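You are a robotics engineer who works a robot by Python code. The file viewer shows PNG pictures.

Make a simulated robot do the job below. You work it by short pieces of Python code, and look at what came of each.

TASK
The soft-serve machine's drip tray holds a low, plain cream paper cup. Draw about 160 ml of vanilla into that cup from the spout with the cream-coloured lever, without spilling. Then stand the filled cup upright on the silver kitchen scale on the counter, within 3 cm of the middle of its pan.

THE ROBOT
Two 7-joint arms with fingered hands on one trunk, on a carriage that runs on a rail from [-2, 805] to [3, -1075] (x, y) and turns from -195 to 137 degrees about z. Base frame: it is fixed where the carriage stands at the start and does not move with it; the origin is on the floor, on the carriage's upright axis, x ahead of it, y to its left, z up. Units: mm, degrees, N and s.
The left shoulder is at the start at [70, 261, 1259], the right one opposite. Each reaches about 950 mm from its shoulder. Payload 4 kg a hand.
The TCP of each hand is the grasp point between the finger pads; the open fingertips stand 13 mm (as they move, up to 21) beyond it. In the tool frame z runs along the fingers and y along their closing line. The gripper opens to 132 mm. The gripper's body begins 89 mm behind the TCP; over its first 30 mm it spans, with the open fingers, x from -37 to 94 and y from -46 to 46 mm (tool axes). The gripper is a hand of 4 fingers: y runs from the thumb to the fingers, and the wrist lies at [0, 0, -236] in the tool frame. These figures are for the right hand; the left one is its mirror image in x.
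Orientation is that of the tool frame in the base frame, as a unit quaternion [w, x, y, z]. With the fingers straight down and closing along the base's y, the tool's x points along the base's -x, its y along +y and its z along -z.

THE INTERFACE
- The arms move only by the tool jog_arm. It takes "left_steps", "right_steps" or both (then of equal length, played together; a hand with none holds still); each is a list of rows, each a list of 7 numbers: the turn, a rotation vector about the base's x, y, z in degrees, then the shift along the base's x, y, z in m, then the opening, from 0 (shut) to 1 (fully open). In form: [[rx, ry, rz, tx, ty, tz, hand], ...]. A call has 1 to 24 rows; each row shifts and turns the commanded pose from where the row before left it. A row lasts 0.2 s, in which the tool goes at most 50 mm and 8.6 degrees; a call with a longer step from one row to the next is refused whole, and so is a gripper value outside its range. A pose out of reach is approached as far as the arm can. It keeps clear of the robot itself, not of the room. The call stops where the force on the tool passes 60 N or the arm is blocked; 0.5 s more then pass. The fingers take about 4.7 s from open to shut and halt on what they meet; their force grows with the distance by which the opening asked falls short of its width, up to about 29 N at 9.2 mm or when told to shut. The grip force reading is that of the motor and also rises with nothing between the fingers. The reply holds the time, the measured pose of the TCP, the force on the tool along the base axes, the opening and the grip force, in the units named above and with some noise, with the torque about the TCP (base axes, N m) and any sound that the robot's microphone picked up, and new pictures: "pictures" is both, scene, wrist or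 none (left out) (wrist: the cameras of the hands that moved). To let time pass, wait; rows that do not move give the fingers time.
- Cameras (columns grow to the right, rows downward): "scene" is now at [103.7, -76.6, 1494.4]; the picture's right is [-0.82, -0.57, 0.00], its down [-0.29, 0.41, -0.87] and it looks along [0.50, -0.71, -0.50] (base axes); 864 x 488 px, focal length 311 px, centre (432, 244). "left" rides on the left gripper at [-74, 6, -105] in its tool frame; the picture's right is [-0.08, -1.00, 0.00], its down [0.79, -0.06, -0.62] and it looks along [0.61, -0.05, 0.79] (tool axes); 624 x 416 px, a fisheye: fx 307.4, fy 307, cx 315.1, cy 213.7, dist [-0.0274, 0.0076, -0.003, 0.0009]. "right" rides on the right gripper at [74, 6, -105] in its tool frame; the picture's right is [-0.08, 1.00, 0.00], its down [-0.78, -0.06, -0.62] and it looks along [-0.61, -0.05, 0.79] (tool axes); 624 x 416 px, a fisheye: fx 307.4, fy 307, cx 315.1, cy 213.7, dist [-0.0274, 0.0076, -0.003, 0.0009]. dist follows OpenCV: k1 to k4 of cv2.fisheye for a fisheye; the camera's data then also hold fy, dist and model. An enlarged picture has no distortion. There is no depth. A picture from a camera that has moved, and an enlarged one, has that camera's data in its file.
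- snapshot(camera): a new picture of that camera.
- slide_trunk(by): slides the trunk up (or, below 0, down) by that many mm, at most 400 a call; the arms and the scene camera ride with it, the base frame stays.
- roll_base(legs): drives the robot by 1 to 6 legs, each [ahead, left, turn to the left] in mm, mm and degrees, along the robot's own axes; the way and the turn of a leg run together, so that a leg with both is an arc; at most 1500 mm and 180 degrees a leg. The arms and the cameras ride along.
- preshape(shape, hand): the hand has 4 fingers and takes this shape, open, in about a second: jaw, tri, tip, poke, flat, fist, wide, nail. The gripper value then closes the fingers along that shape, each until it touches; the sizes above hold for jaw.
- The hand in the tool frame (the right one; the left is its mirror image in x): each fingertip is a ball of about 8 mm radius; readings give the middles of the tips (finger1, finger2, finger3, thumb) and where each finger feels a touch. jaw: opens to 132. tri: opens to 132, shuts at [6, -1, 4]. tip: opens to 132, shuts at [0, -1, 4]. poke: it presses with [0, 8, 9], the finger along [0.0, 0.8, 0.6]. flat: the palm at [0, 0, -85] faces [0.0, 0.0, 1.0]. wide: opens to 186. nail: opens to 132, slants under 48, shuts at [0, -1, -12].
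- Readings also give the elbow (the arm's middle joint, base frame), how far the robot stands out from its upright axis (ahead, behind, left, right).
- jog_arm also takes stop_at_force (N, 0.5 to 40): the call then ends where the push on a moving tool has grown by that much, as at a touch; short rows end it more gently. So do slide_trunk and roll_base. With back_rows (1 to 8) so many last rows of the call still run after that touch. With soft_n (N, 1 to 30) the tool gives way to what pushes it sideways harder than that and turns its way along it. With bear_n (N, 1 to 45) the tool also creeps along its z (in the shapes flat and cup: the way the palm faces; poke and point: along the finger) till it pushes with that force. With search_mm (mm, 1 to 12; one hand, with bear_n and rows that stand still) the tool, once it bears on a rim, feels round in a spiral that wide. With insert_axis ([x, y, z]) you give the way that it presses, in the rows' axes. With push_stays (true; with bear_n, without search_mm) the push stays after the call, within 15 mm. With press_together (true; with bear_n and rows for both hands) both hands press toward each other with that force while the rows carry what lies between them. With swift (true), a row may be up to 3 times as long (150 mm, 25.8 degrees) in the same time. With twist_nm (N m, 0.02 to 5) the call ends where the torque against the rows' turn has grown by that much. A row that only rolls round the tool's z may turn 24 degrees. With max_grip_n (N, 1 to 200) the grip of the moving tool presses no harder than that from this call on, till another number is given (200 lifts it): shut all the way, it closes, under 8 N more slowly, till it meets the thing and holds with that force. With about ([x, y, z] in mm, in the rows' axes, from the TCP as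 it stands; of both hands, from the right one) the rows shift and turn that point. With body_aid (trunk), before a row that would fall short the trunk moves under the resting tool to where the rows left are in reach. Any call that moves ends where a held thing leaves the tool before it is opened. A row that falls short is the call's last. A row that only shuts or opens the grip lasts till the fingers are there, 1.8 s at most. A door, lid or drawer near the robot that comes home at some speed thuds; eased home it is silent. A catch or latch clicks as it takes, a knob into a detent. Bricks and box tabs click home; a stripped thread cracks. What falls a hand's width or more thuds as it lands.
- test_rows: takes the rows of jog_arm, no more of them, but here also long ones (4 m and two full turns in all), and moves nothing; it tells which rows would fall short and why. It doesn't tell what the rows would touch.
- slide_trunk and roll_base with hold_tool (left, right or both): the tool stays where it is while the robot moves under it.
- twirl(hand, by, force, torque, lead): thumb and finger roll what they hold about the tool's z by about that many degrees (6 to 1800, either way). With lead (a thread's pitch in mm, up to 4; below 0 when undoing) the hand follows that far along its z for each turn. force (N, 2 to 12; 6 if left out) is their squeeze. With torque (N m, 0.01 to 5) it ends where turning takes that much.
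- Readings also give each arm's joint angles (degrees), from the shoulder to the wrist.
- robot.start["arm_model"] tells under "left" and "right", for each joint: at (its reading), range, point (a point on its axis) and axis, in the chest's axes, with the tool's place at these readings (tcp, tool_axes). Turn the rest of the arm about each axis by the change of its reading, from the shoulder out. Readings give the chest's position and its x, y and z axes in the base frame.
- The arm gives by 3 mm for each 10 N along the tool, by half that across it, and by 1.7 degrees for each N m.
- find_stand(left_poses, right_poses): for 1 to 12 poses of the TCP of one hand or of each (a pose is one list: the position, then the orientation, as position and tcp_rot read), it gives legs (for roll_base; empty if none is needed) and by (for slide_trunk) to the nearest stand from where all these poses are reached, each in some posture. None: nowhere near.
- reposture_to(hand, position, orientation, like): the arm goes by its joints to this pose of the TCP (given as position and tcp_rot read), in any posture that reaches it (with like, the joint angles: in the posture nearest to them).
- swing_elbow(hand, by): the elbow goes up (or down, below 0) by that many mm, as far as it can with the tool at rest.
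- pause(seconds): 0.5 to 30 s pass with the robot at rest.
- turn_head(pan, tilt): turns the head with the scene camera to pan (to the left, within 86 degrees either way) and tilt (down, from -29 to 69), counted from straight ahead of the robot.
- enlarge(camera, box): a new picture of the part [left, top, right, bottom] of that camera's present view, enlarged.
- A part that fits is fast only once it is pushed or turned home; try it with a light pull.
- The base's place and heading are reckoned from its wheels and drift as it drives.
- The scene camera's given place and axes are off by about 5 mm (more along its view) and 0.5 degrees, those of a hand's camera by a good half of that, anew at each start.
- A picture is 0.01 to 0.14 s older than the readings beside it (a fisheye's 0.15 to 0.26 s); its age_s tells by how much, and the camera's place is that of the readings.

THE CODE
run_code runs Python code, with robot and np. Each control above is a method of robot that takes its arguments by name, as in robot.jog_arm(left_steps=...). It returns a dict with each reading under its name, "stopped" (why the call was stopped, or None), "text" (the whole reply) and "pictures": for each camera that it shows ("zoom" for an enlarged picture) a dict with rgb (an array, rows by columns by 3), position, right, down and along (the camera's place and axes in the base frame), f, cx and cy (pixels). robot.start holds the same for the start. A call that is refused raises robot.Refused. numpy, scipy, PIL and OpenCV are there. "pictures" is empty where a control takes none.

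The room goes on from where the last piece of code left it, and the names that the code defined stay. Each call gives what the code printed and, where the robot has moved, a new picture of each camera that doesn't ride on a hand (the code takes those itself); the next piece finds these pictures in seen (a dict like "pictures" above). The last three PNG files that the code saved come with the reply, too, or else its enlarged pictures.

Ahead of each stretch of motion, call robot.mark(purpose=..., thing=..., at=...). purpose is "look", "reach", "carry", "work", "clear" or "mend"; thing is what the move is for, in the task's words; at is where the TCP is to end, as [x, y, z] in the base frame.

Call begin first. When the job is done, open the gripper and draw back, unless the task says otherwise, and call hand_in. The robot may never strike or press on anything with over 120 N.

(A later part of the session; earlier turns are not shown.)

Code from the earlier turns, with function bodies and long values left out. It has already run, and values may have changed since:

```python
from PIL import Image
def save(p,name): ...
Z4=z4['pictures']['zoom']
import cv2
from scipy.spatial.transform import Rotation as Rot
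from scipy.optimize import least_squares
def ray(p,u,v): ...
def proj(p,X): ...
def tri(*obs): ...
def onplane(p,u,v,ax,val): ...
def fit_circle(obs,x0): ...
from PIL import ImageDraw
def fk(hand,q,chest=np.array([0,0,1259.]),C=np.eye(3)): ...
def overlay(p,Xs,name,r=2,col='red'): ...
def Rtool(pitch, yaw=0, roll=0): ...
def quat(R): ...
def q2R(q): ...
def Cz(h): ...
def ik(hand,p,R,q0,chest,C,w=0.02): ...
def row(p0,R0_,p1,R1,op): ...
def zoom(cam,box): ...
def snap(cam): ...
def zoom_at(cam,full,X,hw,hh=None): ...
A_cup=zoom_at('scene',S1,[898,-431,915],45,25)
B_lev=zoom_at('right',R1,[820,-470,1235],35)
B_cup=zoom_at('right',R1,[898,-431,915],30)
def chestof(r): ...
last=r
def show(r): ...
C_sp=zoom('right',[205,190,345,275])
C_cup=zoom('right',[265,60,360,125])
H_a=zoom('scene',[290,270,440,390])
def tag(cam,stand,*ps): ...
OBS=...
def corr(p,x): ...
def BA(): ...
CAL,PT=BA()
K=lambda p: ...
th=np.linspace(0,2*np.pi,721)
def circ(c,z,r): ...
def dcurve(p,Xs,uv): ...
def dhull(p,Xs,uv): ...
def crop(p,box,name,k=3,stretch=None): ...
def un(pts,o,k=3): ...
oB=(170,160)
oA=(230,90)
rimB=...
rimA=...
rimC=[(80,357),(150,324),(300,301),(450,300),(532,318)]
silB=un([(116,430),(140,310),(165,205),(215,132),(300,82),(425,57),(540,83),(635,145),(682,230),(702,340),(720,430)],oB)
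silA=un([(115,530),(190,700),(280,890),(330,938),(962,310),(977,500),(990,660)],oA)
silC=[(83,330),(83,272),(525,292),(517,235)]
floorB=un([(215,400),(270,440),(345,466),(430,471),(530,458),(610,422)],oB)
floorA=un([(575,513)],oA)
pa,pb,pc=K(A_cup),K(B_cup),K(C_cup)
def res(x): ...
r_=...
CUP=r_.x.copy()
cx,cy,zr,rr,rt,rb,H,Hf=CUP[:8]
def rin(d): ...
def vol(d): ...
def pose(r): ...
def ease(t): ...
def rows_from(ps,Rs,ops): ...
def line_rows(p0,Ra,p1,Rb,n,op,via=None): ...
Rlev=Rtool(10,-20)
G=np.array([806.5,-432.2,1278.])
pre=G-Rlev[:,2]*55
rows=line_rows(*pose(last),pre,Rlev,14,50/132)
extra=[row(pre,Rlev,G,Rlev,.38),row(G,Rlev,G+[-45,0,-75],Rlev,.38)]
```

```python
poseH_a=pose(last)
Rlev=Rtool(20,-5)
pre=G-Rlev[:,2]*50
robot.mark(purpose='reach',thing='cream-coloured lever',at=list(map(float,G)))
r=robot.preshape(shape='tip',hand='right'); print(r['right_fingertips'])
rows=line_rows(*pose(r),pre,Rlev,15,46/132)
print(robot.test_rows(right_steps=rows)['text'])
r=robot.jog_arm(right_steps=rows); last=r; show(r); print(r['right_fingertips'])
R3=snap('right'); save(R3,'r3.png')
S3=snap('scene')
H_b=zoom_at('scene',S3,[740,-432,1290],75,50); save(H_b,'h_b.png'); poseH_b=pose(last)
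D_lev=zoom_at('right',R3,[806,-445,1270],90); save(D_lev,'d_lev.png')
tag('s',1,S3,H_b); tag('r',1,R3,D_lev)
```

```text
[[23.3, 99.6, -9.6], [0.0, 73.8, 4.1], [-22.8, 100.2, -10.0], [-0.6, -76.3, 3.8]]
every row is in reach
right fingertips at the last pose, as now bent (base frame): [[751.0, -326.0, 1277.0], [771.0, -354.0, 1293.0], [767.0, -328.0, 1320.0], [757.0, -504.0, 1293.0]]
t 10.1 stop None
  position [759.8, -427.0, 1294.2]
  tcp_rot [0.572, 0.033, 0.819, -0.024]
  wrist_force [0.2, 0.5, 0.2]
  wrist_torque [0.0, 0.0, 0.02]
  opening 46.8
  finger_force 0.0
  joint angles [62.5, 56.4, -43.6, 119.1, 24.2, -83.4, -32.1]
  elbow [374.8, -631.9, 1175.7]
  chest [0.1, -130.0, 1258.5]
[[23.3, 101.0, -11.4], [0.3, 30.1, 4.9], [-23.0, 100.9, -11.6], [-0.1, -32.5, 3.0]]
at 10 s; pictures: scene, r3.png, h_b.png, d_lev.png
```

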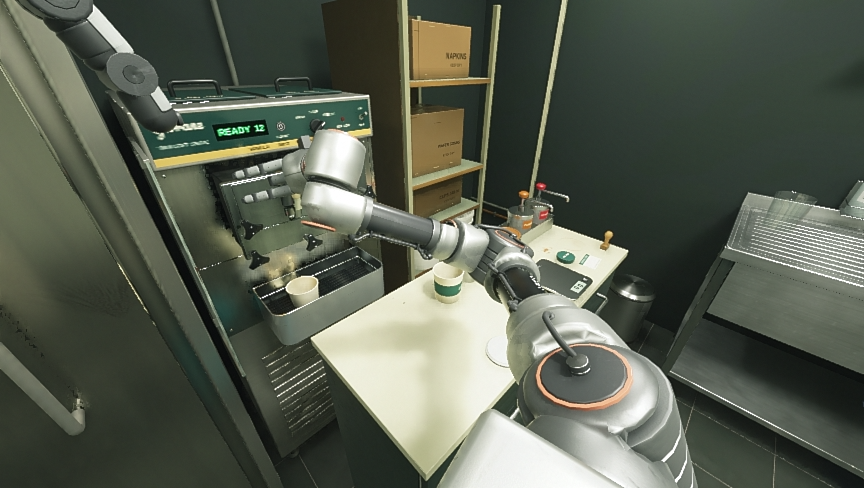

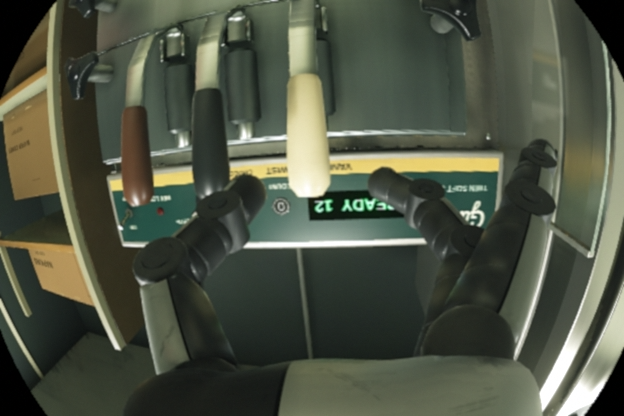

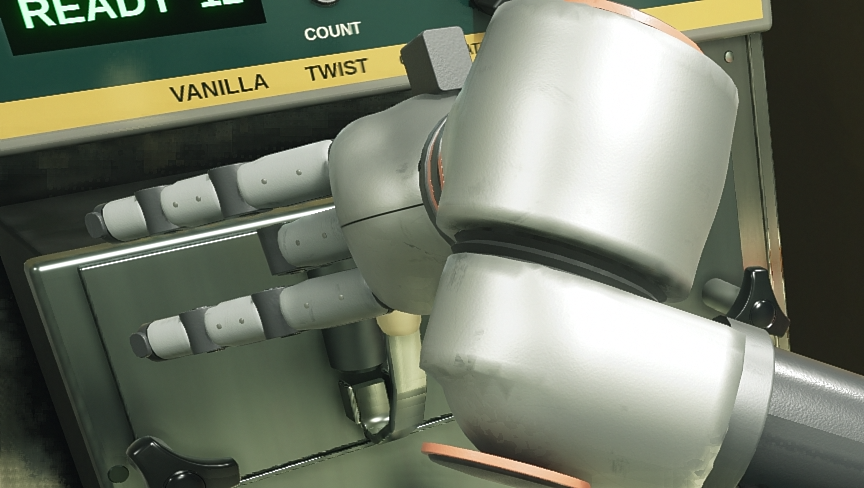

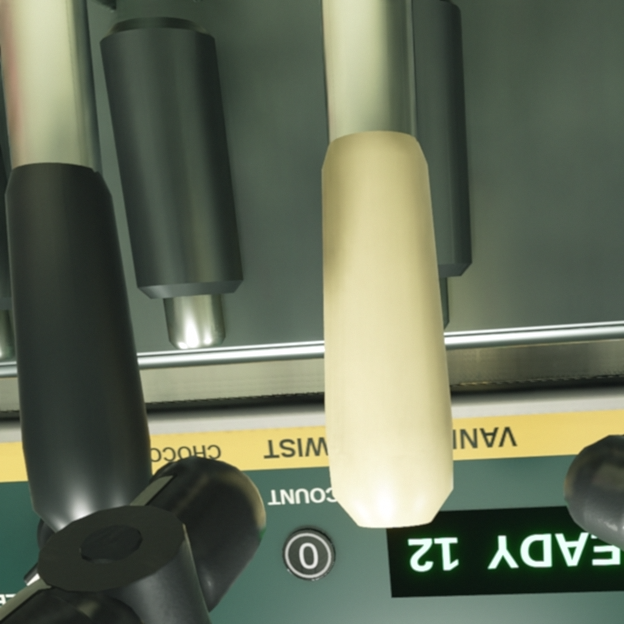

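```python
def intool(p,ps):
    t,T=ps; q=dict(p); q['position']=T.T@(np.array(p['position'])-t)
    for k in('right','down','along'): q[k]=T.T@np.array(p[k])
    return q
t3=intool(K(R3),poseH_b)
print('tips proj',proj(t3,last['right_fingertips']))
for n,u,v,x in [('thumb tip',247,193,0),('thumb IP',217,204,12),('thumb MP',160,258,13),('f2 tip',383,182,0),('f2 DIP',427,189,10),('f2 PIP',470,240,10)]:
    print(n,onplane(t3,u,v,0,x))
print('IP rad',onplane(t3,196,208,0,12),onplane(t3,239,200,0,12),'MP',onplane(t3,133,268,0,13),onplane(t3,186,250,0,13))
OBS['cream botfront'].append((D_lev,374,131))
OBS['forkL top'].append((R3,325,30))
OBS['count']=[(Z4,527,228),(D_lev,309,555)]
OBS['disp']=[(Z4,490,256),(D_lev,388,530)]
CAL,PT=BA()
kd=K(D_lev)
for x in (803,806): print([onplane(kd,u,v,0,x) for u,v in [(328,490),(453,485)]])
print([onplane(kd,u,v,0,816) for u,v in [(322,172),(428,170)]])
print('cube',tri((intool(K(H_a),poseH_a),406,69),(intool(K(H_b),poseH_b),459,27)))
```

```text
tips proj [[549.1 156.9]
 [384.5 186.6]
 [519.4 238.2]
 [241.2 199.2]]
thumb tip [  0.  -30.6   7.4]
thumb IP [ 12.  -35.5 -16.4]
thumb MP [ 13.  -48.1 -44.7]
f2 tip [ 0.  30.2  9.1]
f2 DIP [ 10.   42.9 -12.6]
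f2 PIP [ 10.   49.1 -41.5]
IP rad [ 12.  -43.7 -17.9] [ 12.  -27.1 -15. ] MP [ 13.  -57.2 -49.2] [ 13.  -39.5 -41.3]
cal [-0.26, -0.22, 0.31, 3.18, -0.73, -8.88, -0.5, 0.19, 0.31, 0.16, -1.59, -4.71, -0.38, 2.06, 0.02] rms 0.8038887365129802
knob mid [ 833.2 -459.6 1089.9] [1.5 2.  2. ] [2.8, 2.8, 2.1, 0.6, 1.4]
knob LL [ 834.2 -322.  1096.9] [2.4 2.1 2.4] [1.3, 1.9, 0.5]
cream top [ 801.3 -432.7 1301.5] [1.9 2.  1.8] [1.1, 2.5, 1.0, 0.5]
black top [ 800.6 -493.7 1301.1] [1.9 2.  1.9] [1.0, 2.7, 1.0, 0.8]
cream botfront [ 805.2 -432.4 1232. ] [1.9 1.9 1.9] [3.4, 3.6, 1.2, 4.2, 1.1]
forkL top [ 869.6 -421.3 1189.5] [1.3 2.  2. ] [1.3, 6.8, 4.1, 3.2, 1.8]
forkL bot [ 869.9 -420.9 1168.2] [1.3 2.  2. ] [1.9, 2.3, 0.9, 2.0]
forkR top [ 873.1 -444.1 1191.7] [1.2 2.  2. ] [0.8, 0.5]
fork2L top [ 870.9 -482.3 1190.3] [1.3 2.  2. ] [4.6, 3.1, 6.9, 6.9, 1.0]
T [  336.5 -1080.8   908.1] [2.7 6.5 5.8] [2.7, 0.9, 0.5, 0.6]
d1 [  348.3 -1063.8   904.1] [2.8 6.4 6. ] [0.4, 0.2]
d2 [  323.7 -1060.4   907.7] [2.7 6.4 5.9] [1.0, 0.5]
d3 [  323.8 -1002.6   904.8] [2.7 5.7 5.6] [1.5, 0.8]
d4 [  348.7 -1004.1   904.2] [2.7 5.7 5.7] [0.2, 0.1]
stain [  523.4 -1188.3   890.7] [3.6 8.  6.8] [1.9, 0.9, 0.6, 0.6]
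card [  398.9 -1191.6   884.2] [3.  8.1 6.8] [1.3, 0.9, 1.7, 0.7]
counter [ 729.9 -357.4  897. ] [3.2 2.4 3.7] [0.8, 1.3, 1.4, 1.7, 1.5]
trayBR [1006.2 -671.4  921. ] [5.4 3.2 5. ] [0.9, 1.5, 0.9, 0.1]
trayBL [1008.8 -315.1  920.4] [2.8 2.2 2.6] [6.1, 0.5, 1.4, 2.4, 2.4]
count [ 981.7 -495.9 1362.2] [3.3 2.2 2.1] [0.1, 0.0]
disp [ 971.3 -460.1 1349.8] [3.7 2.2 2.1] [3.7, 1.5]
[array([ 803. , -446.9, 1295.2]), array([ 803. , -422.3, 1295.5])]
[array([ 806. , -447.6, 1295.8]), array([ 806. , -422.6, 1296.1])]
[array([ 816. , -444.3, 1236.7]), array([ 816. , -424.3, 1238.1])]
cube (array([ -55.7,   -2.2, -134.2]), [1.9, 1.9])
at 10 s; pictures: none, as the robot has not moved
```

```python
G=np.array([807.5,-432.0,1277.])
rows=line_rows(*pose(last),G,Rlev,5,40/132)
r=robot.jog_arm(right_steps=rows,stop_at_force=8); last=r; show(r)
R4=snap('right'); save(R4,'r4.png')
if not r['stopped']:
    r=robot.jog_arm(right_steps=[[0,0,0,0,0,0,15/132]]*2,max_grip_n=25); last=r; show(r)
    print(r['text'])
    R5=snap('right'); save(R5,'r5.png')
```

```text
t 12.6 stop None
  position [806.4, -432.3, 1277.3]
  tcp_rot [0.574, 0.037, 0.818, -0.024]
  wrist_force [-0.4, -0.5, -0.1]
  wrist_torque [0.0, 0.02, 0.02]
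  opening 40.6
  finger_force 0.0
  joint angles [62.6, 53.2, -45.1, 109.8, 21.5, -76.8, -34.1]
  elbow [389.0, -613.9, 1166.4]
  chest [0.2, -129.9, 1258.5]
t 14.3 stop None
  position [807.7, -435.4, 1276.0]
  tcp_rot [0.574, 0.037, 0.818, -0.024]
  wrist_force [3.2, -2.3, 1.2]
  wrist_torque [0.03, 0.02, 0.02]
  opening 10.9
  finger_force 0.0
  joint angles [62.6, 53.3, -45.0, 109.6, 21.6, -76.6, -34.2]
  elbow [386.6, -612.8, 1165.2]
  chest [0.7, -130.9, 1258.4]
time: 14.3
left_position: [336.6, -132.5, 1479.7]
left_tcp_rot: [0.0, -0.092, 0.996, 0.0]
left_wrist_force: [-0.2, 0.4, 0.0]
left_mean force: [-0.19, 0.0, -0.13]
left_wrist_torque: [-0.02, -0.01, 0.01]
left_opening: 132.0
left_finger_force: 0.1
left_shape: jaw
left_fingertips: [[-22.9, 73.3, 4.9], [0.7, 74.9, 4.8], [23.4, 73.8, 5.1], [0.7, -75.7, 3.8]]
left_joint angles: [145.0, 0.4, -90.1, 61.7, -38.6, 113.0, -17.4]
left_elbow: [237.2, 146.9, 1565.1]
right_position: [807.7, -435.4, 1276.0]
right_tcp_rot: [0.574, 0.037, 0.818, -0.024]
right_wrist_force: [3.2, -2.3, 1.2]
right_mean force: [1.76, -1.47, -0.08]
right_wrist_torque: [0.03, 0.02, 0.02]
right_opening: 10.9
right_finger_force: 0.0
right_shape: tip
right_fingertips: [[23.6, 86.8, 0.6], [0.8, 7.9, 3.1], [-23.5, 86.7, -0.1], [-0.4, -14.2, 3.0]]
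right_touch: [-, -, -, [1.9, -13.5, -9.1]]
right_joint angles: [62.6, 53.3, -45.0, 109.6, 21.6, -76.6, -34.2]
right_elbow: [386.6, -612.8, 1165.2]
right joints allow a turn about the tool's z of: [290.0, -160.0]
trunk travel left (down, up): [-736.0, 204.0]
robot x, y, heading: [-4.8, -129.8, 10.4]
stands out: [782.0, 325.0, 1149.0, 1157.0]
chest position: [0.7, -130.9, 1258.4]
chest axes: [[0.9836, 0.1802, -0.0005], [-0.1802, 0.9836, 0.0004], [0.0005, -0.0003, 1.0]]
head pan, tilt: [-55.0, 30.0]
at 15 s; pictures: scene, r4.png, r5.png
```

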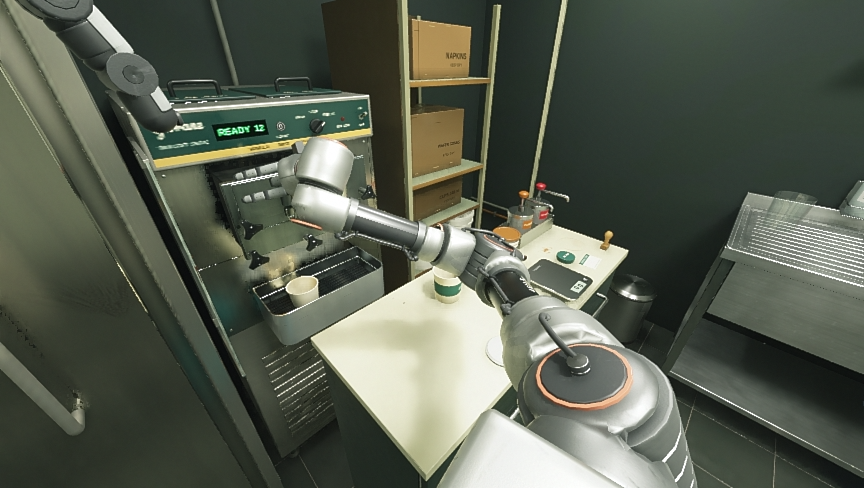

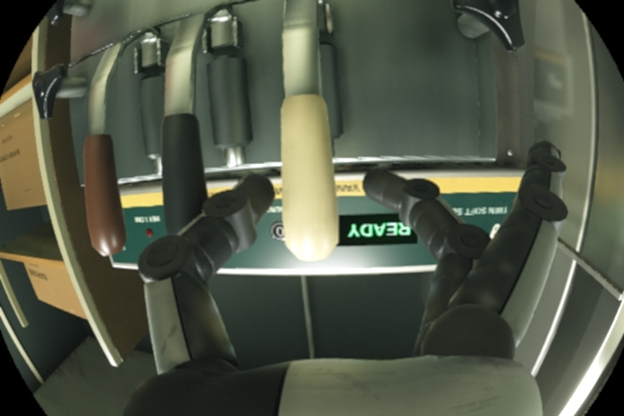

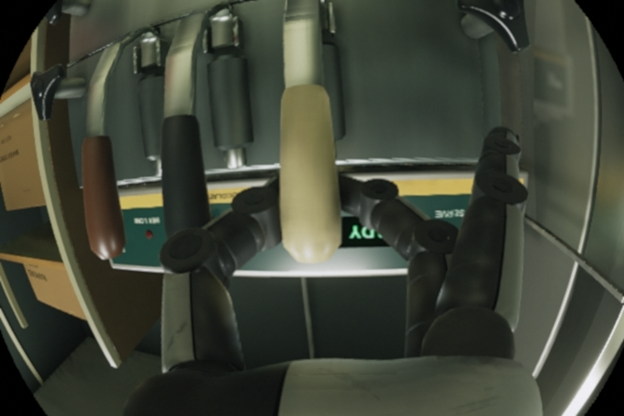

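```python
S4=snap('scene'); R6=snap('right'); save(R6,'r6.png')
CUPBOX=[258,238,348,318]
E0=zoom('scene',CUPBOX); save(E0,'e0.png')
E_lev=zoom('right',[220,0,400,280]); save(E_lev,'e_lev.png')
tag('r',1,R4,R5,R6,E_lev); tag('s',1,S4,E0)
for nm,p in (('R4',R4),('R5',R5),('R6',R6)): print(nm,p['position'],np.round(p['along'],3).tolist())
for KK in (lambda p:p,K):
    print('botfront',tri((KK(R3),305,72),(KK(R4),305,94),(KK(B_lev),454,238)),'top front',tri((KK(R3),310,198),(KK(R4),311,262)))
    print('black botfront',tri((KK(R3),206,89),(KK(R4),178,114),(KK(B_lev),228,224)))
```

```text
R4 [ 684.3 -416.1 1242.3] [0.942, -0.133, 0.31]
R5 [ 684.1 -417.2 1242.3] [0.942, -0.129, 0.31]
R6 [ 683.8 -417.1 1242.1] [0.942, -0.13, 0.31]
botfront (array([ 794.5, -433.1, 1233.6]), [1.7, 1.3, 2.8]) top front (array([ 805.1, -436.3, 1304.7]), [0.5, 0.5])
black botfront (array([ 801.2, -491.8, 1232.5]), [2.8, 3.2, 5.3])
botfront (array([ 807.2, -432.8, 1230.6]), [0.5, 0.1, 0.5]) top front (array([ 802.2, -435.2, 1303.6]), [0.6, 0.6])
black botfront (array([ 806.8, -493.5, 1231.1]), [1.2, 0.9, 1.2])
at 16 s; pictures: r6.png, e0.png, e_lev.png
```

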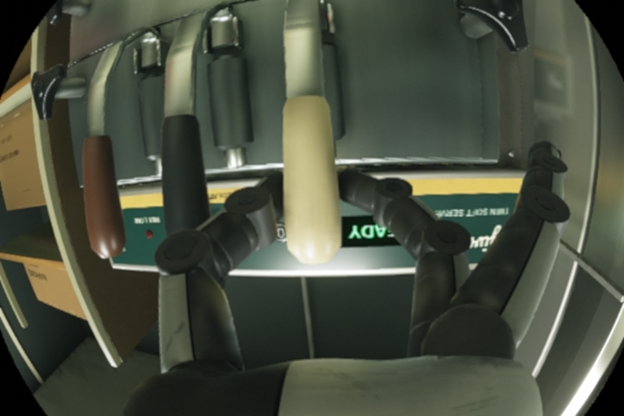

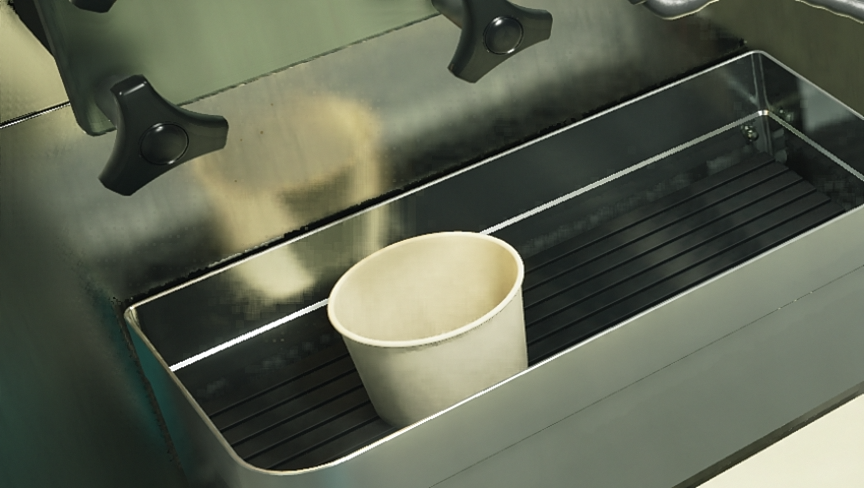

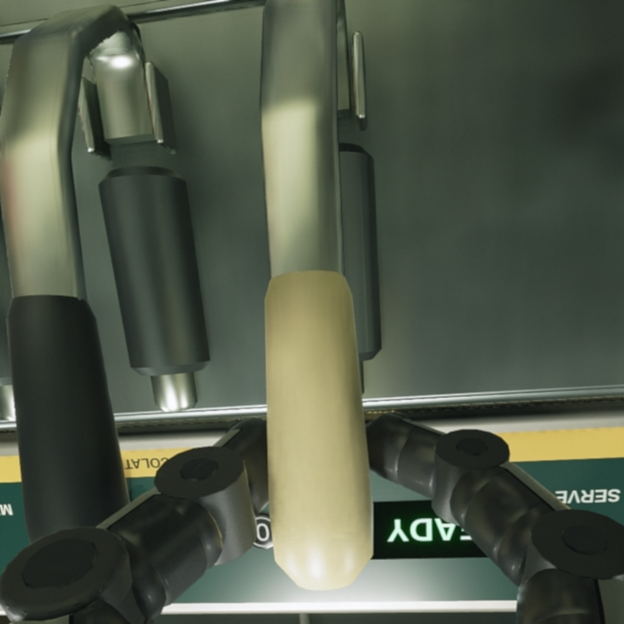

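```python
r=robot.snapshot(camera='right'); print(r['text'])
if 'right_position' not in r:
    r=robot.pause(seconds=0.5)
last=r; show(r); print(r['right_fingertips'],r.get('right_touch'),r.get('right_mean force'))
```

```text
taken
t 16.4 stop None
  position [808.0, -434.7, 1277.9]
  tcp_rot [0.574, 0.037, 0.818, -0.024]
  wrist_force [1.4, -3.2, -0.4]
  wrist_torque [0.0, 0.01, 0.0]
  opening 14.4
  finger_force 0.0
  joint angles [62.6, 53.3, -45.0, 109.7, 21.6, -76.7, -34.1]
  elbow [386.6, -612.8, 1165.2]
  chest [0.3, -131.2, 1258.3]
[[23.9, 102.1, -12.4], [0.0, 15.5, 5.3], [-22.7, 102.5, -11.8], [0.0, -18.1, 3.8]] [None, None, None, [0.9, -12.2, -2.3]] [1.34, -2.55, -0.05]
at 16 s; pictures: scene
```

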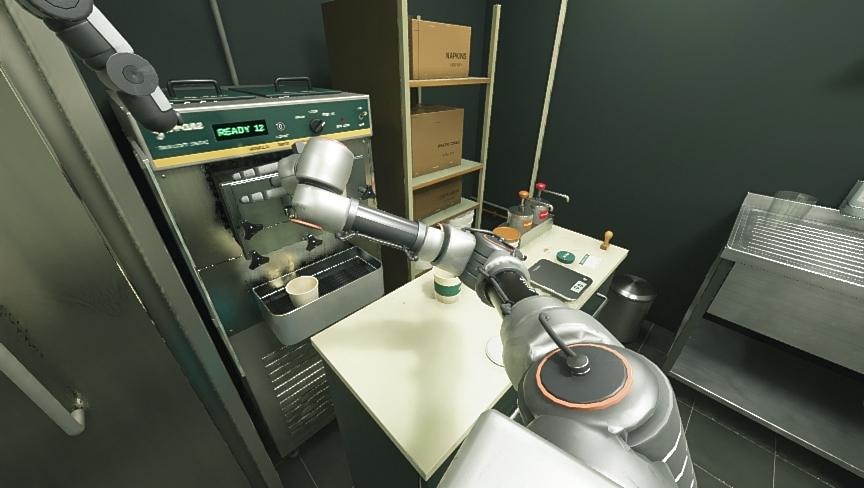

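```python
HINGE=np.array([867.,-434,1178.]); PT0=np.array([812.2,-434,1276.4])
def arc(a): return HINGE+Rot.from_euler('y',-a,degrees=True).apply(PT0-HINGE)
OP=11/132
def arc_rows(angs): return [[0,0,0,*map(float,(arc(b)-arc(a))/1000),OP] for a,b in zip(angs[:-1],angs[1:])]
print(arc(0),arc(15),arc(30))
seg=proj(E0,[[912,-432,z] for z in range(1058,940,-12)])
def flow_score(p):
    d=np.abs(cv2.blur(p['rgb'].astype(np.float32),(7,7))-REF).mean(2)
    sc=[]
    for u,v in seg.astype(int):
        mid=d[v-6:v+6,u-30:u+30].mean(0).max(); side=np.median(np.r_[d[v-6:v+6,u-90:u-50].ravel(),d[v-6:v+6,u+50:u+90].ravel()])
        sc.append(mid-side)
    return np.array(sc)
REF=cv2.blur(E0['rgb'].astype(np.float32),(7,7))
robot.mark(purpose='work',thing='cream-coloured lever',at=list(map(float,arc(15)-[4,0,-1.5])))
LOG=[]; ang=0.; found=False
try:
    for a in [4,7,10,13,16,19,22,25]:
        rows=arc_rows([ang,a])
        if ang==0: rows[0][4]=-0.002
        r=robot.jog_arm(right_steps=rows); ang=a; last=r
        p=zoom('scene',CUPBOX); sc=flow_score(p); LOG.append((r['time'],ang,p))
        print(r['time'],ang,r['stopped'],r['right_position'],r['right_wrist_force'],r['right_opening'],r['right_finger_force'],sc)
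        if r['stopped'] or np.linalg.norm(r['right_wrist_force'])>30: break
        if sc.max()>18: found=True; break
    if found:
        for i in range(2):
            r=robot.pause(seconds=0.5); p=zoom('scene',CUPBOX); LOG.append((r['time'],ang,p)); print(r['time'],r['right_mean force'])
finally:
    if found:
        back=max(ang-7,0)
        r=robot.jog_arm(right_steps=arc_rows([ang,back])); ang=back; last=r
        p=zoom('scene',CUPBOX); LOG.append((r['time'],ang,p))
show(last)
def sheet(items,name,cols=3,box=(250,0,620,440)):
    ims=[]
    for t,a,p in items:
        im=Image.fromarray(p['rgb']).crop(box); ImageDraw.Draw(im).text((5,5),f't={t} a={a}',fill='red'); ims.append(im)
    w,h=ims[0].size; out=Image.new('RGB',(w*cols,h*((len(ims)+cols-1)//cols)))
    for i,im in enumerate(ims): out.paste(im,((i%cols)*w,(i//cols)*h))
    out.save(name)
sheet(LOG[-6:],'sheet.png')
```

```text
[ 812.2 -434.  1276.4] [ 788.6 -434.  1258.9] [ 770.3 -434.  1235.8]
17.0 4 None [800.1, -435.2, 1273.5] [2.1, -3.2, 0.3] 13.0 9.4 [7.  9.5 3.5 1.5 8.7 2.7 7.6 5.1 9.1 2.8]
18.1 7 None [796.9, -435.8, 1269.9] [3.1, -2.1, 1.8] 12.3 4.9 [ 12.5  32.3   4.1  16.7  27.2  91.9 108.5 113.1  92.5   7.2]
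19.1 [3.64, -1.32, 0.84]
20.1 [3.38, -2.12, 1.06]
t 21.2 stop None
  position [808.2, -435.0, 1277.5]
  tcp_rot [0.573, 0.037, 0.818, -0.024]
  wrist_force [0.4, -2.6, -0.8]
  wrist_torque [0.01, -0.01, 0.04]
  opening 12.3
  finger_force 5.4
  joint angles [63.3, 53.8, -46.1, 109.7, 22.0, -76.4, -33.5]
  elbow [387.4, -620.7, 1169.1]
  chest [0.7, -131.1, 1258.0]
at 22 s; pictures: scene, sheet.png
```

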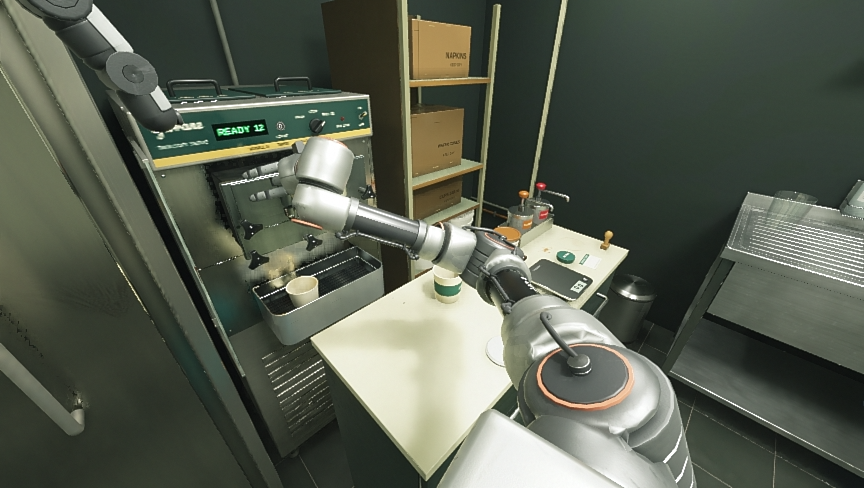

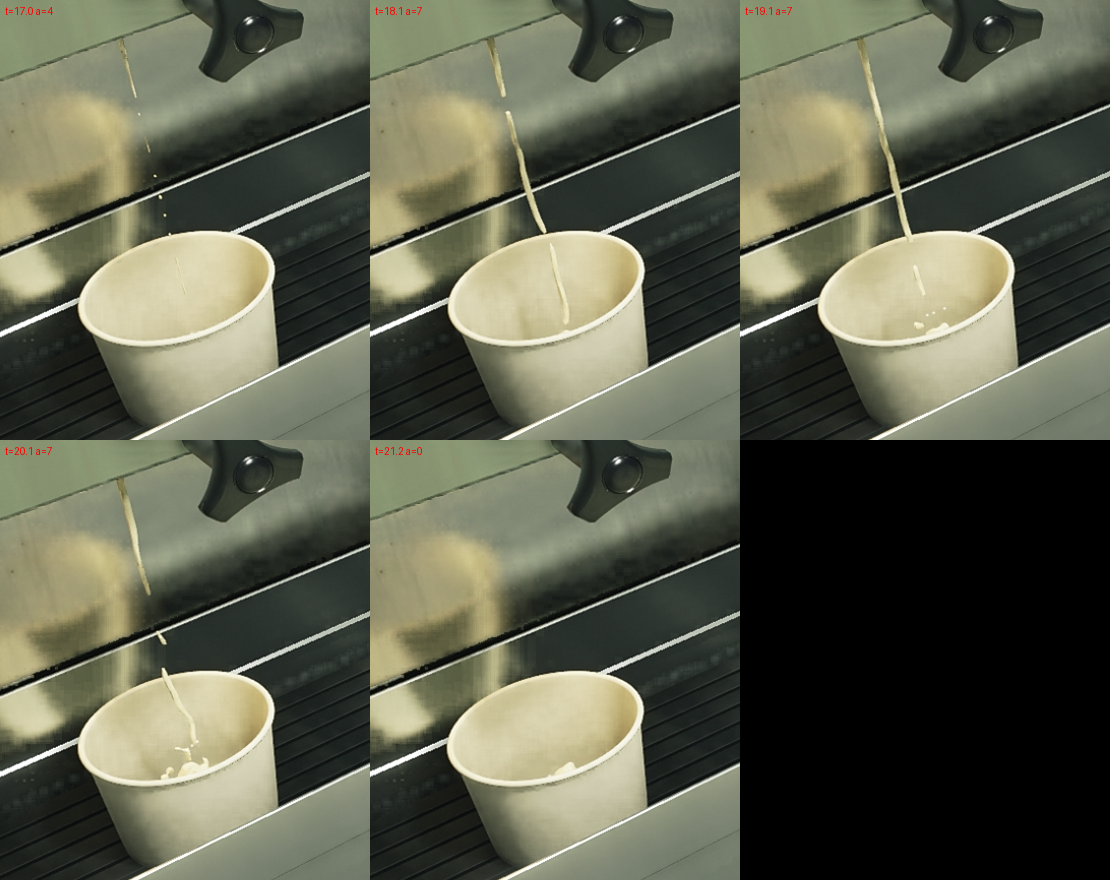

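```python
CB2=[278,268,326,308]
F0=zoom('scene',CB2); save(F0,'f0.png'); tag('s',1,F0)
print(F0['f'],F0['cx'],F0['cy'])
crop(F0,[260,80,620,300],'f0c.png',3,(130,245))
R7=snap('right'); save(R7,'r7.png')
```

```text
3794.4 2018.0 -292.8
at 24 s; pictures: f0.png, f0c.png, r7.png
```

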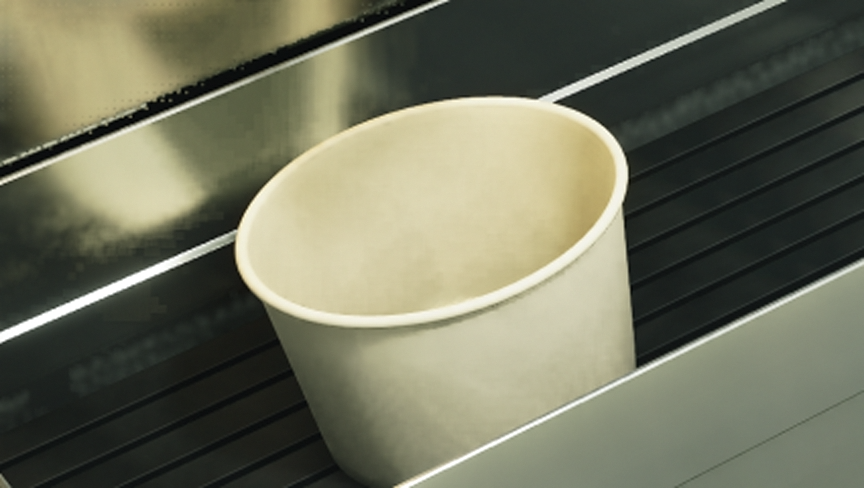

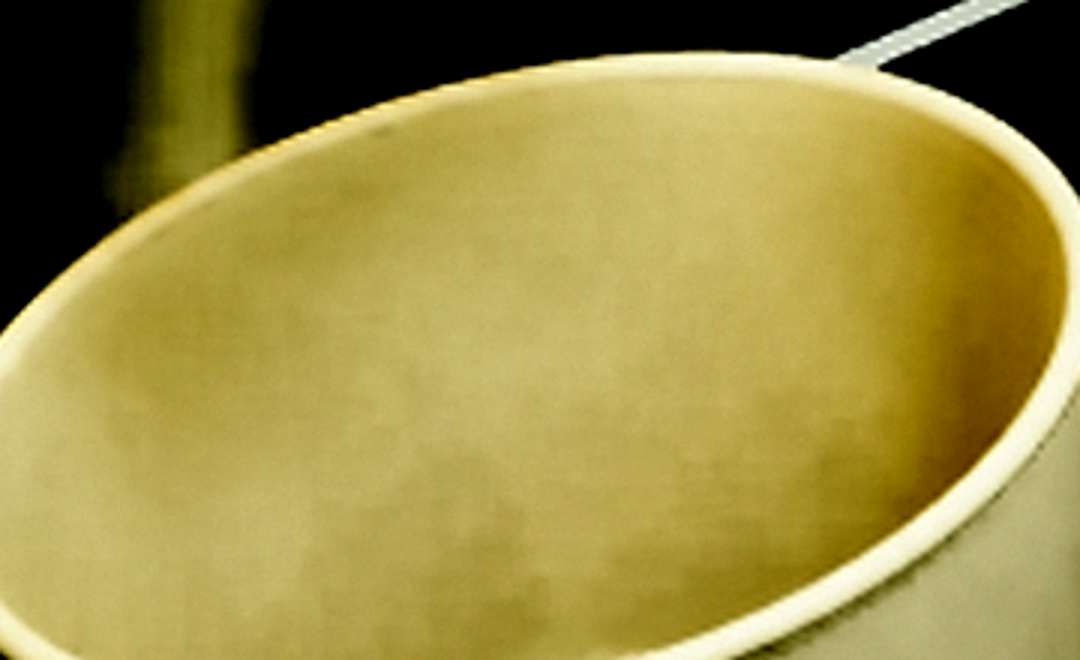

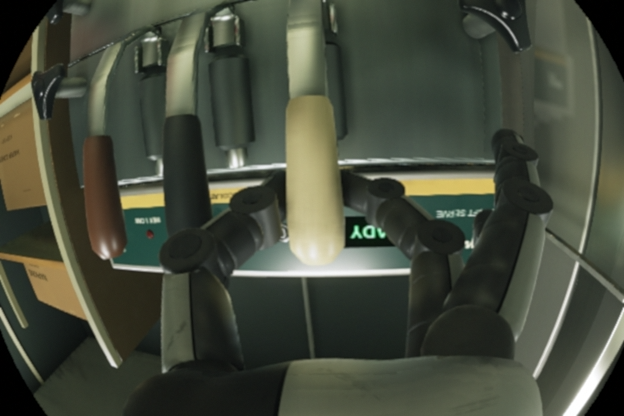

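```python
g=cv2.GaussianBlur(F0['rgb'].astype(np.float32).mean(2),(0,0),1.2)
from scipy.ndimage import map_coordinates
rimF=[(241,252),(258,205),(320,149),(400,115),(487,102),(560,112),(607,139),(622,177),(605,226),(540,279),(450,312),(370,321),(300,312),(258,287)]
def fit_rim(p,pts_,x0=(912,-430,925)):
    f=lambda x: np.array(dcurve(p,circ(x[:2],x[2],rr),pts_))
    r_=least_squares(f,x0,jac=lambda x: np.stack([(f(x+d*.05)-f(x-d*.05))/.1 for d in np.eye(3)],1)); return r_.x,r_.fun
RC,fun=fit_rim(F0,rimF); print(RC,fun)
far=np.arctan2(RC[1]-F0['position'][1],RC[0]-F0['position'][0])
DS=np.arange(4,56,.25); AZ=far+np.radians(np.arange(-62,63,2))
Wp=np.array([[[RC[0]+rin(d)*np.cos(a),RC[1]+rin(d)*np.sin(a),RC[2]-d] for a in AZ] for d in DS])
UV=proj(F0,Wp.reshape(-1,3)).reshape(len(DS),len(AZ),2)
o=np.array(F0['position']); tt=(RC[2]-o[2])/(Wp[...,2]-o[2]); Q=o+(Wp-o)*tt[...,None]
VIS=np.hypot(Q[...,0]-RC[0],Q[...,1]-RC[1])<rr-3.5
TM=F0['rgb'].astype(np.float32).mean(2)
mask=np.full(TM.shape,0,np.uint8); mask[80:420,215:660]=1
cv2.fillPoly(mask,[proj(F0,circ(RC[:2],RC[2],rr-2)).astype(np.int32)],0); mask[:130,330:480]=0
def shift_of(p):
    g=p['rgb'].astype(np.float32).mean(2)
    m=cv2.matchTemplate(g[65:435,200:675],TM[80:420,215:660],cv2.TM_SQDIFF,mask=mask[80:420,215:660].astype(np.float32))
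    j,i=np.unravel_index(m.argmin(),m.shape); return np.array([i-15,j-15])
def unwrap(p,ch=2):
    sh=shift_of(p); g=cv2.GaussianBlur(p['rgb'][...,ch].astype(np.float32),(0,0),1.0)
    U=map_coordinates(g,[UV[...,1]+sh[1],UV[...,0]+sh[0]],order=1); U[~VIS]=np.nan
    return U,sh
def level(p):
    U,sh=unwrap(p); Gd=U[8:]-U[:-8]; n=np.isfinite(Gd).sum(1)
    sc=np.array([np.nanmedian(Gd[i]) if n[i]>=10 else 0 for i in range(len(Gd))]); i=sc.argmax()
    return DS[i+4],sc[i],sh
import time
t0=time.time(); print(level(F0),time.time()-t0,'deepest visible',DS[VIS.any(1)].max())
overlay(F0,np.r_[circ(RC[:2],RC[2],rr)[::15],Wp[np.argmin(abs(DS-21))][::3]],'o.png',1)
```

```text
[ 917.  -433.6  924.3] [ 0.8 -0.2  1.5  1.6  0.4 -1.6 -1.6 -0.7  2.4  2.2  0.1 -1.4 -0.8 -1. ]
(np.float64(53.25), np.float64(10.488265991210938), array([0, 0])) 0.02192378044128418 deepest visible 55.0
at 24 s; pictures: o.png
```

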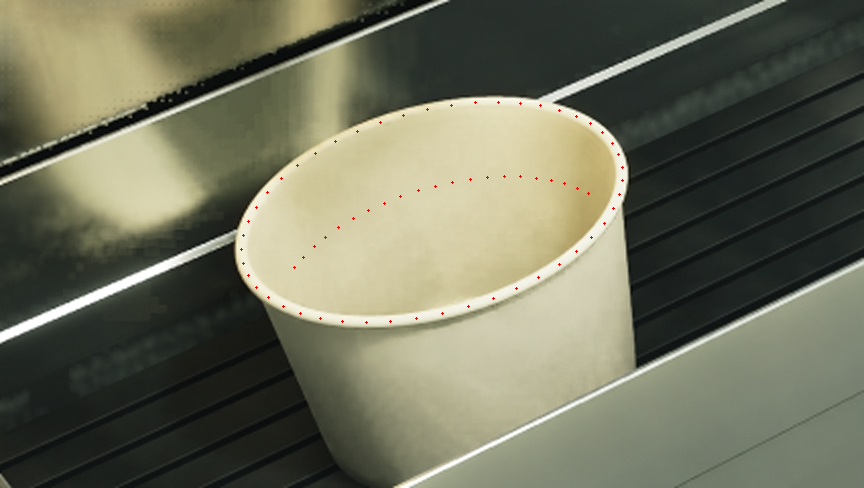

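```python
robot.mark(purpose='work',thing='cream-coloured lever',at=list(map(float,arc(12)-[4,0,-1.5])))
LOG2=[]
def goto(a,n):
    global ang,last
    r=robot.jog_arm(right_steps=arc_rows(list(np.linspace(ang,a,n+1)))); ang=a; last=r; return r
def look(r):
    p=zoom('scene',CB2); d,sc,sh=level(p); LOG2.append((r['time'],ang,p))
    print(r['time'],ang,'d',d,'ml',round(vol(d)),'score',round(sc,1),sh,r['right_wrist_force'],r['right_opening'],r['stopped'])
    return vol(d),sc
keep=False
try:
    r=goto(12,3); look(r); t_open=r['time']; hist=[]
    while True:
        r=robot.pause(seconds=0.5); last=r; v,sc=look(r); hist.append((r['time'],v,sc))
        if (v>125 and sc>8) or r['time']-t_open>4.5: break
    h=np.array(hist)
    if len(h)>=4 and (h[-3:,2]>8).all():
        k,b=np.polyfit(h[-4:,0],h[-4:,1],1); print('rate',k)
        keep= 0<k and h[-1,1]+k*6<135 and np.abs(k*h[-4:,0]+b-h[-4:,1]).max()<8
finally:
    if not keep:
        r=goto(0,2); look(r)
print('left open' if keep else 'closed')
sheet(LOG2[-6:],'sheet.png',3,(215,0,660,400))
```

```text
24.7 12 d 51.75 ml 16 score 6.3 [ 1 -1] [4.7, -2.8, 1.6] 11.1 None
25.7 12 d 46.25 ml 40 score 13.2 [ 2 -1] [3.9, -1.6, 0.9] 12.0 None
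26.6 12 d 50.0 ml 24 score 0.5 [ 1 -1] [3.1, -1.4, 1.3] 12.1 None
27.6 12 d 50.25 ml 23 score 0.1 [ 1 -1] [4.4, -0.8, 0.9] 11.8 None
28.6 12 d 51.5 ml 17 score 6.2 [ 1 -1] [3.2, -2.2, 1.6] 11.8 None
29.6 12 d 53.25 ml 10 score 8.6 [ 1 -1] [3.5, -2.4, 0.7] 11.8 None
30.9 0 d 48.75 ml 29 score 1.3 [0 0] [1.5, -0.8, -0.4] 12.0 None
closed
at 31 s; pictures: scene, sheet.png
```

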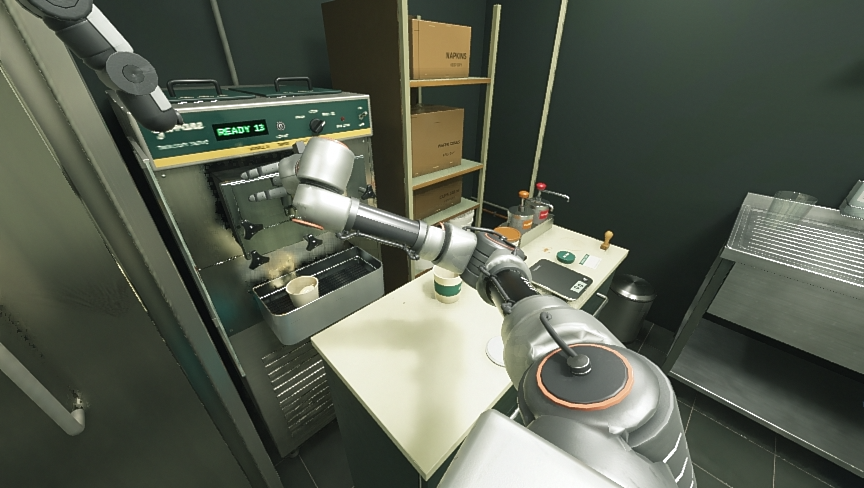

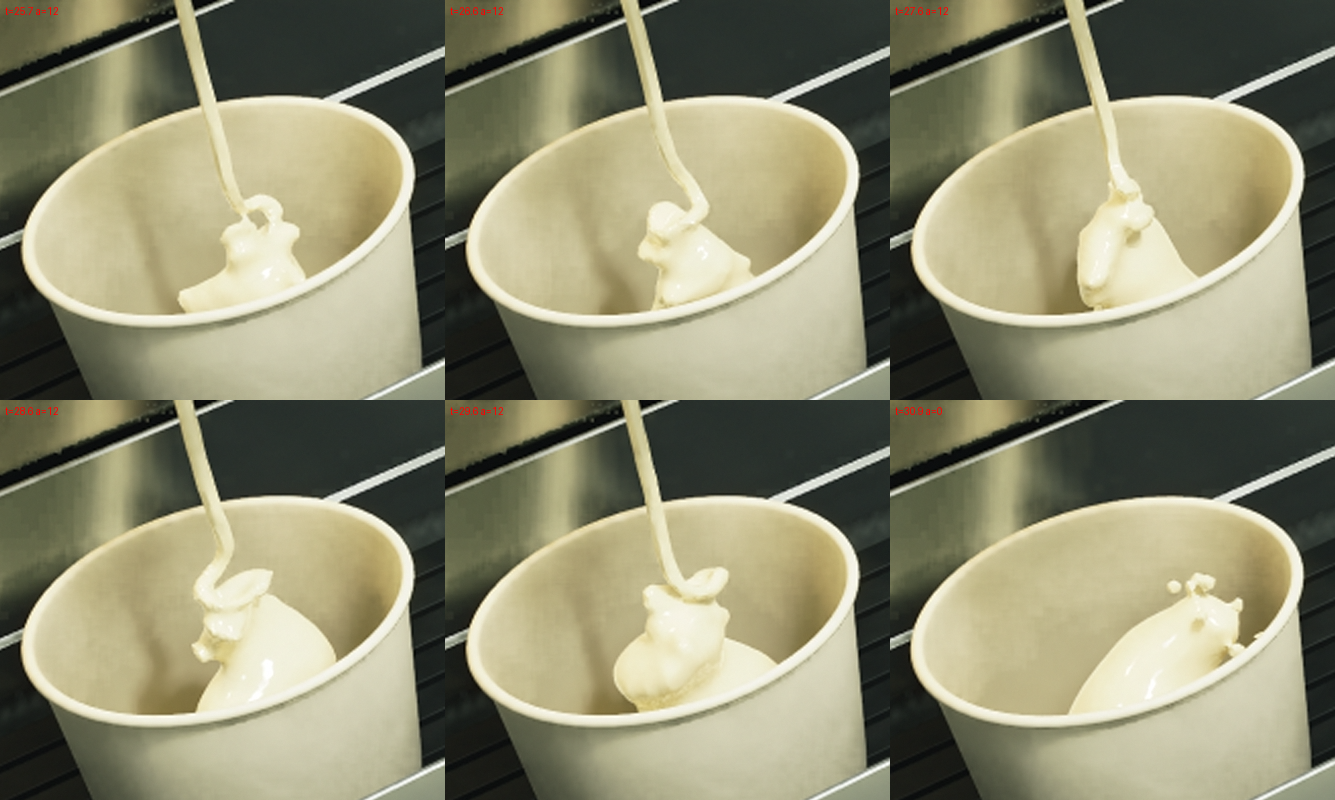

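```python
LOG2=[]
for dt in (0.5,2,3):
    r=robot.pause(seconds=dt); last=r; look(r)
sheet(LOG2,'sheet.png',3,(215,0,660,400))
```

```text
32.7 0 d 45.5 ml 44 score 2.4 [1 0] [0.6, -0.5, -0.1] 12.8 None
34.7 0 d 42.5 ml 57 score 2.4 [1 0] [1.0, -1.6, -0.2] 10.2 None
37.7 0 d 48.75 ml 29 score 2.3 [1 0] [0.3, -0.6, 0.1] 11.2 None
at 38 s; pictures: scene, sheet.png
```

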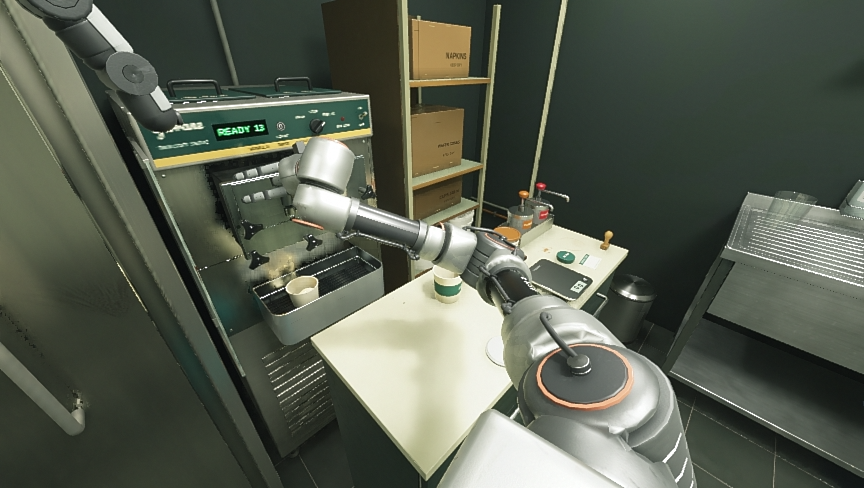

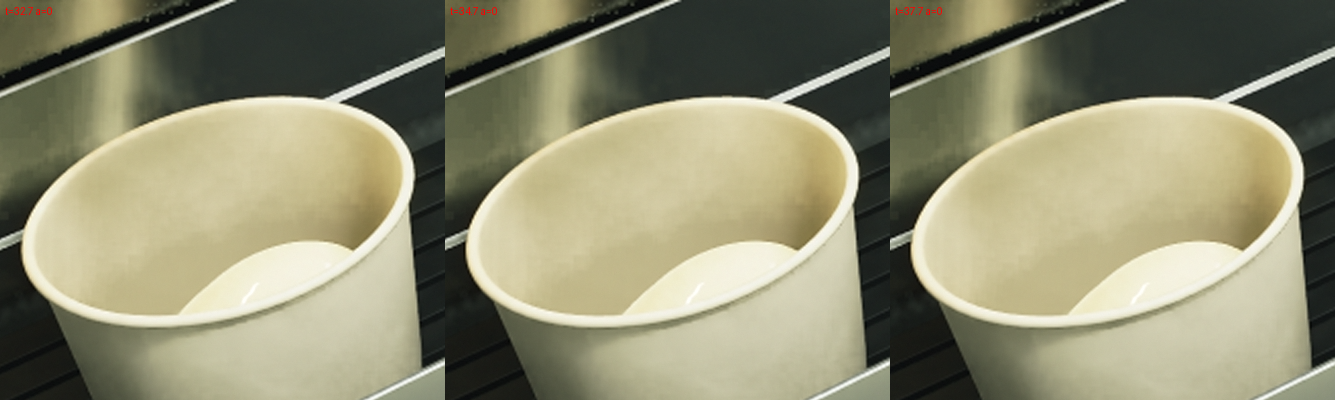

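```python
F1=LOG2[-1][2]; tag('s',1,F1)
def az_plane(p,u,v):
    o,d=ray(p,u,v); return o[:2],d[:2]/np.linalg.norm(d[:2])
def inter(a,b):
    t=np.linalg.solve(np.stack([a[1],-b[1]],1),b[0]-a[0]); return a[0]+a[1]*t[0]
sp=az_plane(C_sp,508,216); cp=az_plane(C_cup,306,338)
print('cup',inter(cp,(np.array(F0['position'][:2]),np.array([np.cos(far),np.sin(far)]))))
for u,v in [(399,0),(421,96),(438,165)]: print('stream',inter(sp,az_plane(F0,u,v)))
for u,v in [(372,40),(392,135)]: print('stream E',inter(sp,az_plane(LOG[2][2],u,v)))
def wallhit(p,u,v,c=None):
    c=RC if c is None else c
    o,d=ray(p,u,v); ts=np.linspace(0,150,1501)+(c[2]-o[2])/d[2]; X=o+ts[:,None]*d
    i=np.argmax(np.hypot(X[:,0]-c[0],X[:,1]-c[1])>rin(c[2]-X[:,2])+ (ts-ts[0]<8)*5)
    return round(c[2]-X[i,2],1),round(np.degrees(np.arctan2(X[i,1]-c[1],X[i,0]-c[0])))
print([wallhit(F0,u,v) for u,v in [(394,312),(430,278),(470,251),(520,240),(550,243),(565,249)]])
crop(F1,[300,170,640,340],'f1c.png',3,(150,255))
print([ (t,a) for t,a,p in LOG])
```

```text
cup [ 910.5 -431.6]
stream [ 901.9 -432.9]
stream [ 904.2 -433. ]
stream [ 904.8 -433. ]
stream E [ 904.2 -433. ]
stream E [ 911.3 -433.3]
[(np.float64(51.0), 8), (np.float64(46.2), -9), (np.float64(41.6), -25), (np.float64(39.9), -44), (np.float64(40.2), -56), (np.float64(41.3), -63)]
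[(17.0, 4), (18.1, 7), (19.1, 7), (20.1, 7), (21.2, 0)]
at 38 s; pictures: f1c.png
```

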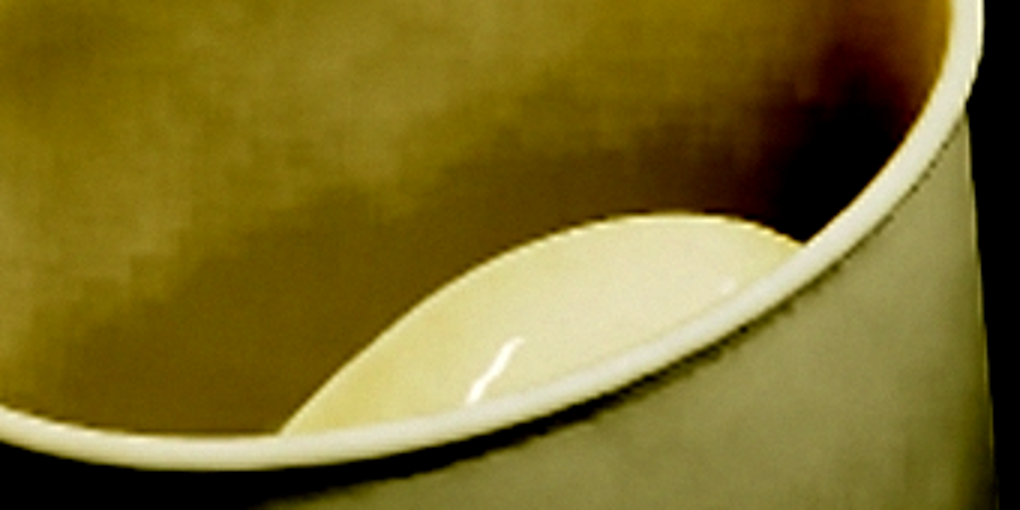

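```python
tR,TR=pose(last)
obst=[(np.array(c,float),r_) for c,r_ in [([830,-324,1097],26),([830,-460,1092],26),([830,-331,1182],26)]]
for x in (-23,23):
    for y,z in [(45,-90),(60,-70),(75,-50),(90,-30),(102,-12)]: obst.append((tR+TR@np.array([x,y,z]),11))
for c,r_ in [((0,0,-120),50),((0,0,-236),55),((70,0,-236),58),((80,6,-105),20)]: obst.append((tR+TR@np.array(c),r_))
cupc=np.array([910,-432,922.])
def clear(cam):
    d=cam-cupc; L=np.linalg.norm(d); d/=L; m=[]
    for c,r_ in obst:
        t=(c-cupc)@d; m.append(np.linalg.norm(c-cupc-t*d)-r_-42*(1-t/L))
    return min(m),int(np.argmin(m)),np.degrees(np.arcsin(d[2]))
ch,C=chestof(last); qL=np.array(last['left_joint angles'])
pL,RL=np.array(last['left_position']),q2R(last['left_tcp_rot'])
for cam in [(507,-183,1537),(480,-160,1560),(470,-130,1560),(460,-150,1600),(470,-170,1650),(470,-180,1720),(450,-100,1560),(450,-150,1650)]:
    cam=np.array(cam,float); c,i,el=clear(cam); yaw=np.degrees(np.arctan2(*(cupc-cam)[1::-1]))
    R_=Rtool(el-37+18,yaw); p_=cam-R_@np.array([-74,6,-105])
    q,e,elb=ik('left',p_,R_,qL,ch,C)
    print(cam,round(c),i,round(el),p_,q-qL,round(e,1))
```

```text
[ 507. -183. 1537.] -6 0 52 [ 543.8 -212.8 1417.4] [-11.9   7.7   0.   22.8 -47.3 -57.4 -25.5] 0.0
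[ 480. -160. 1560.] -7 0 51 [ 518.2 -191.2 1441.2] [-10.6  12.    3.1  26.8 -46.6 -55.  -25.6] 0.0
[ 470. -130. 1560.] -11 0 50 [ 509.2 -164.2 1442.4] [-12.6  17.3   5.2  31.7 -47.4 -55.6 -27.5] 0.0
[ 460. -150. 1600.] -8 0 52 [ 497.4 -180.5 1480.8] [ -7.8  13.2   5.6  24.5 -42.1 -50.9 -28.8] 0.0
[ 470. -170. 1650.] -6 0 55 [ 502.8 -196.5 1528.5] [ -3.9   7.3   4.8  10.8 -34.2 -45.7 -36.6] 0.0
[ 470. -180. 1720.] -4 0 58 [ 498.2 -203.1 1596.7] [  1.7   0.5   3.   -8.  -24.8 -37.6 -47.1] 0.0
[ 450. -100. 1560.] -12 0 48 [ 491.3 -137.2 1444. ] [-13.8  22.9   7.7  37.6 -48.5 -55.6 -27.4] 0.0
[ 450. -150. 1650.] -8 0 53 [ 485.  -178.5 1529.6] [ -4.1  11.4   6.8  16.6 -35.9 -45.8 -34.5] 0.0
at 38 s; pictures: none, as the robot has not moved
```

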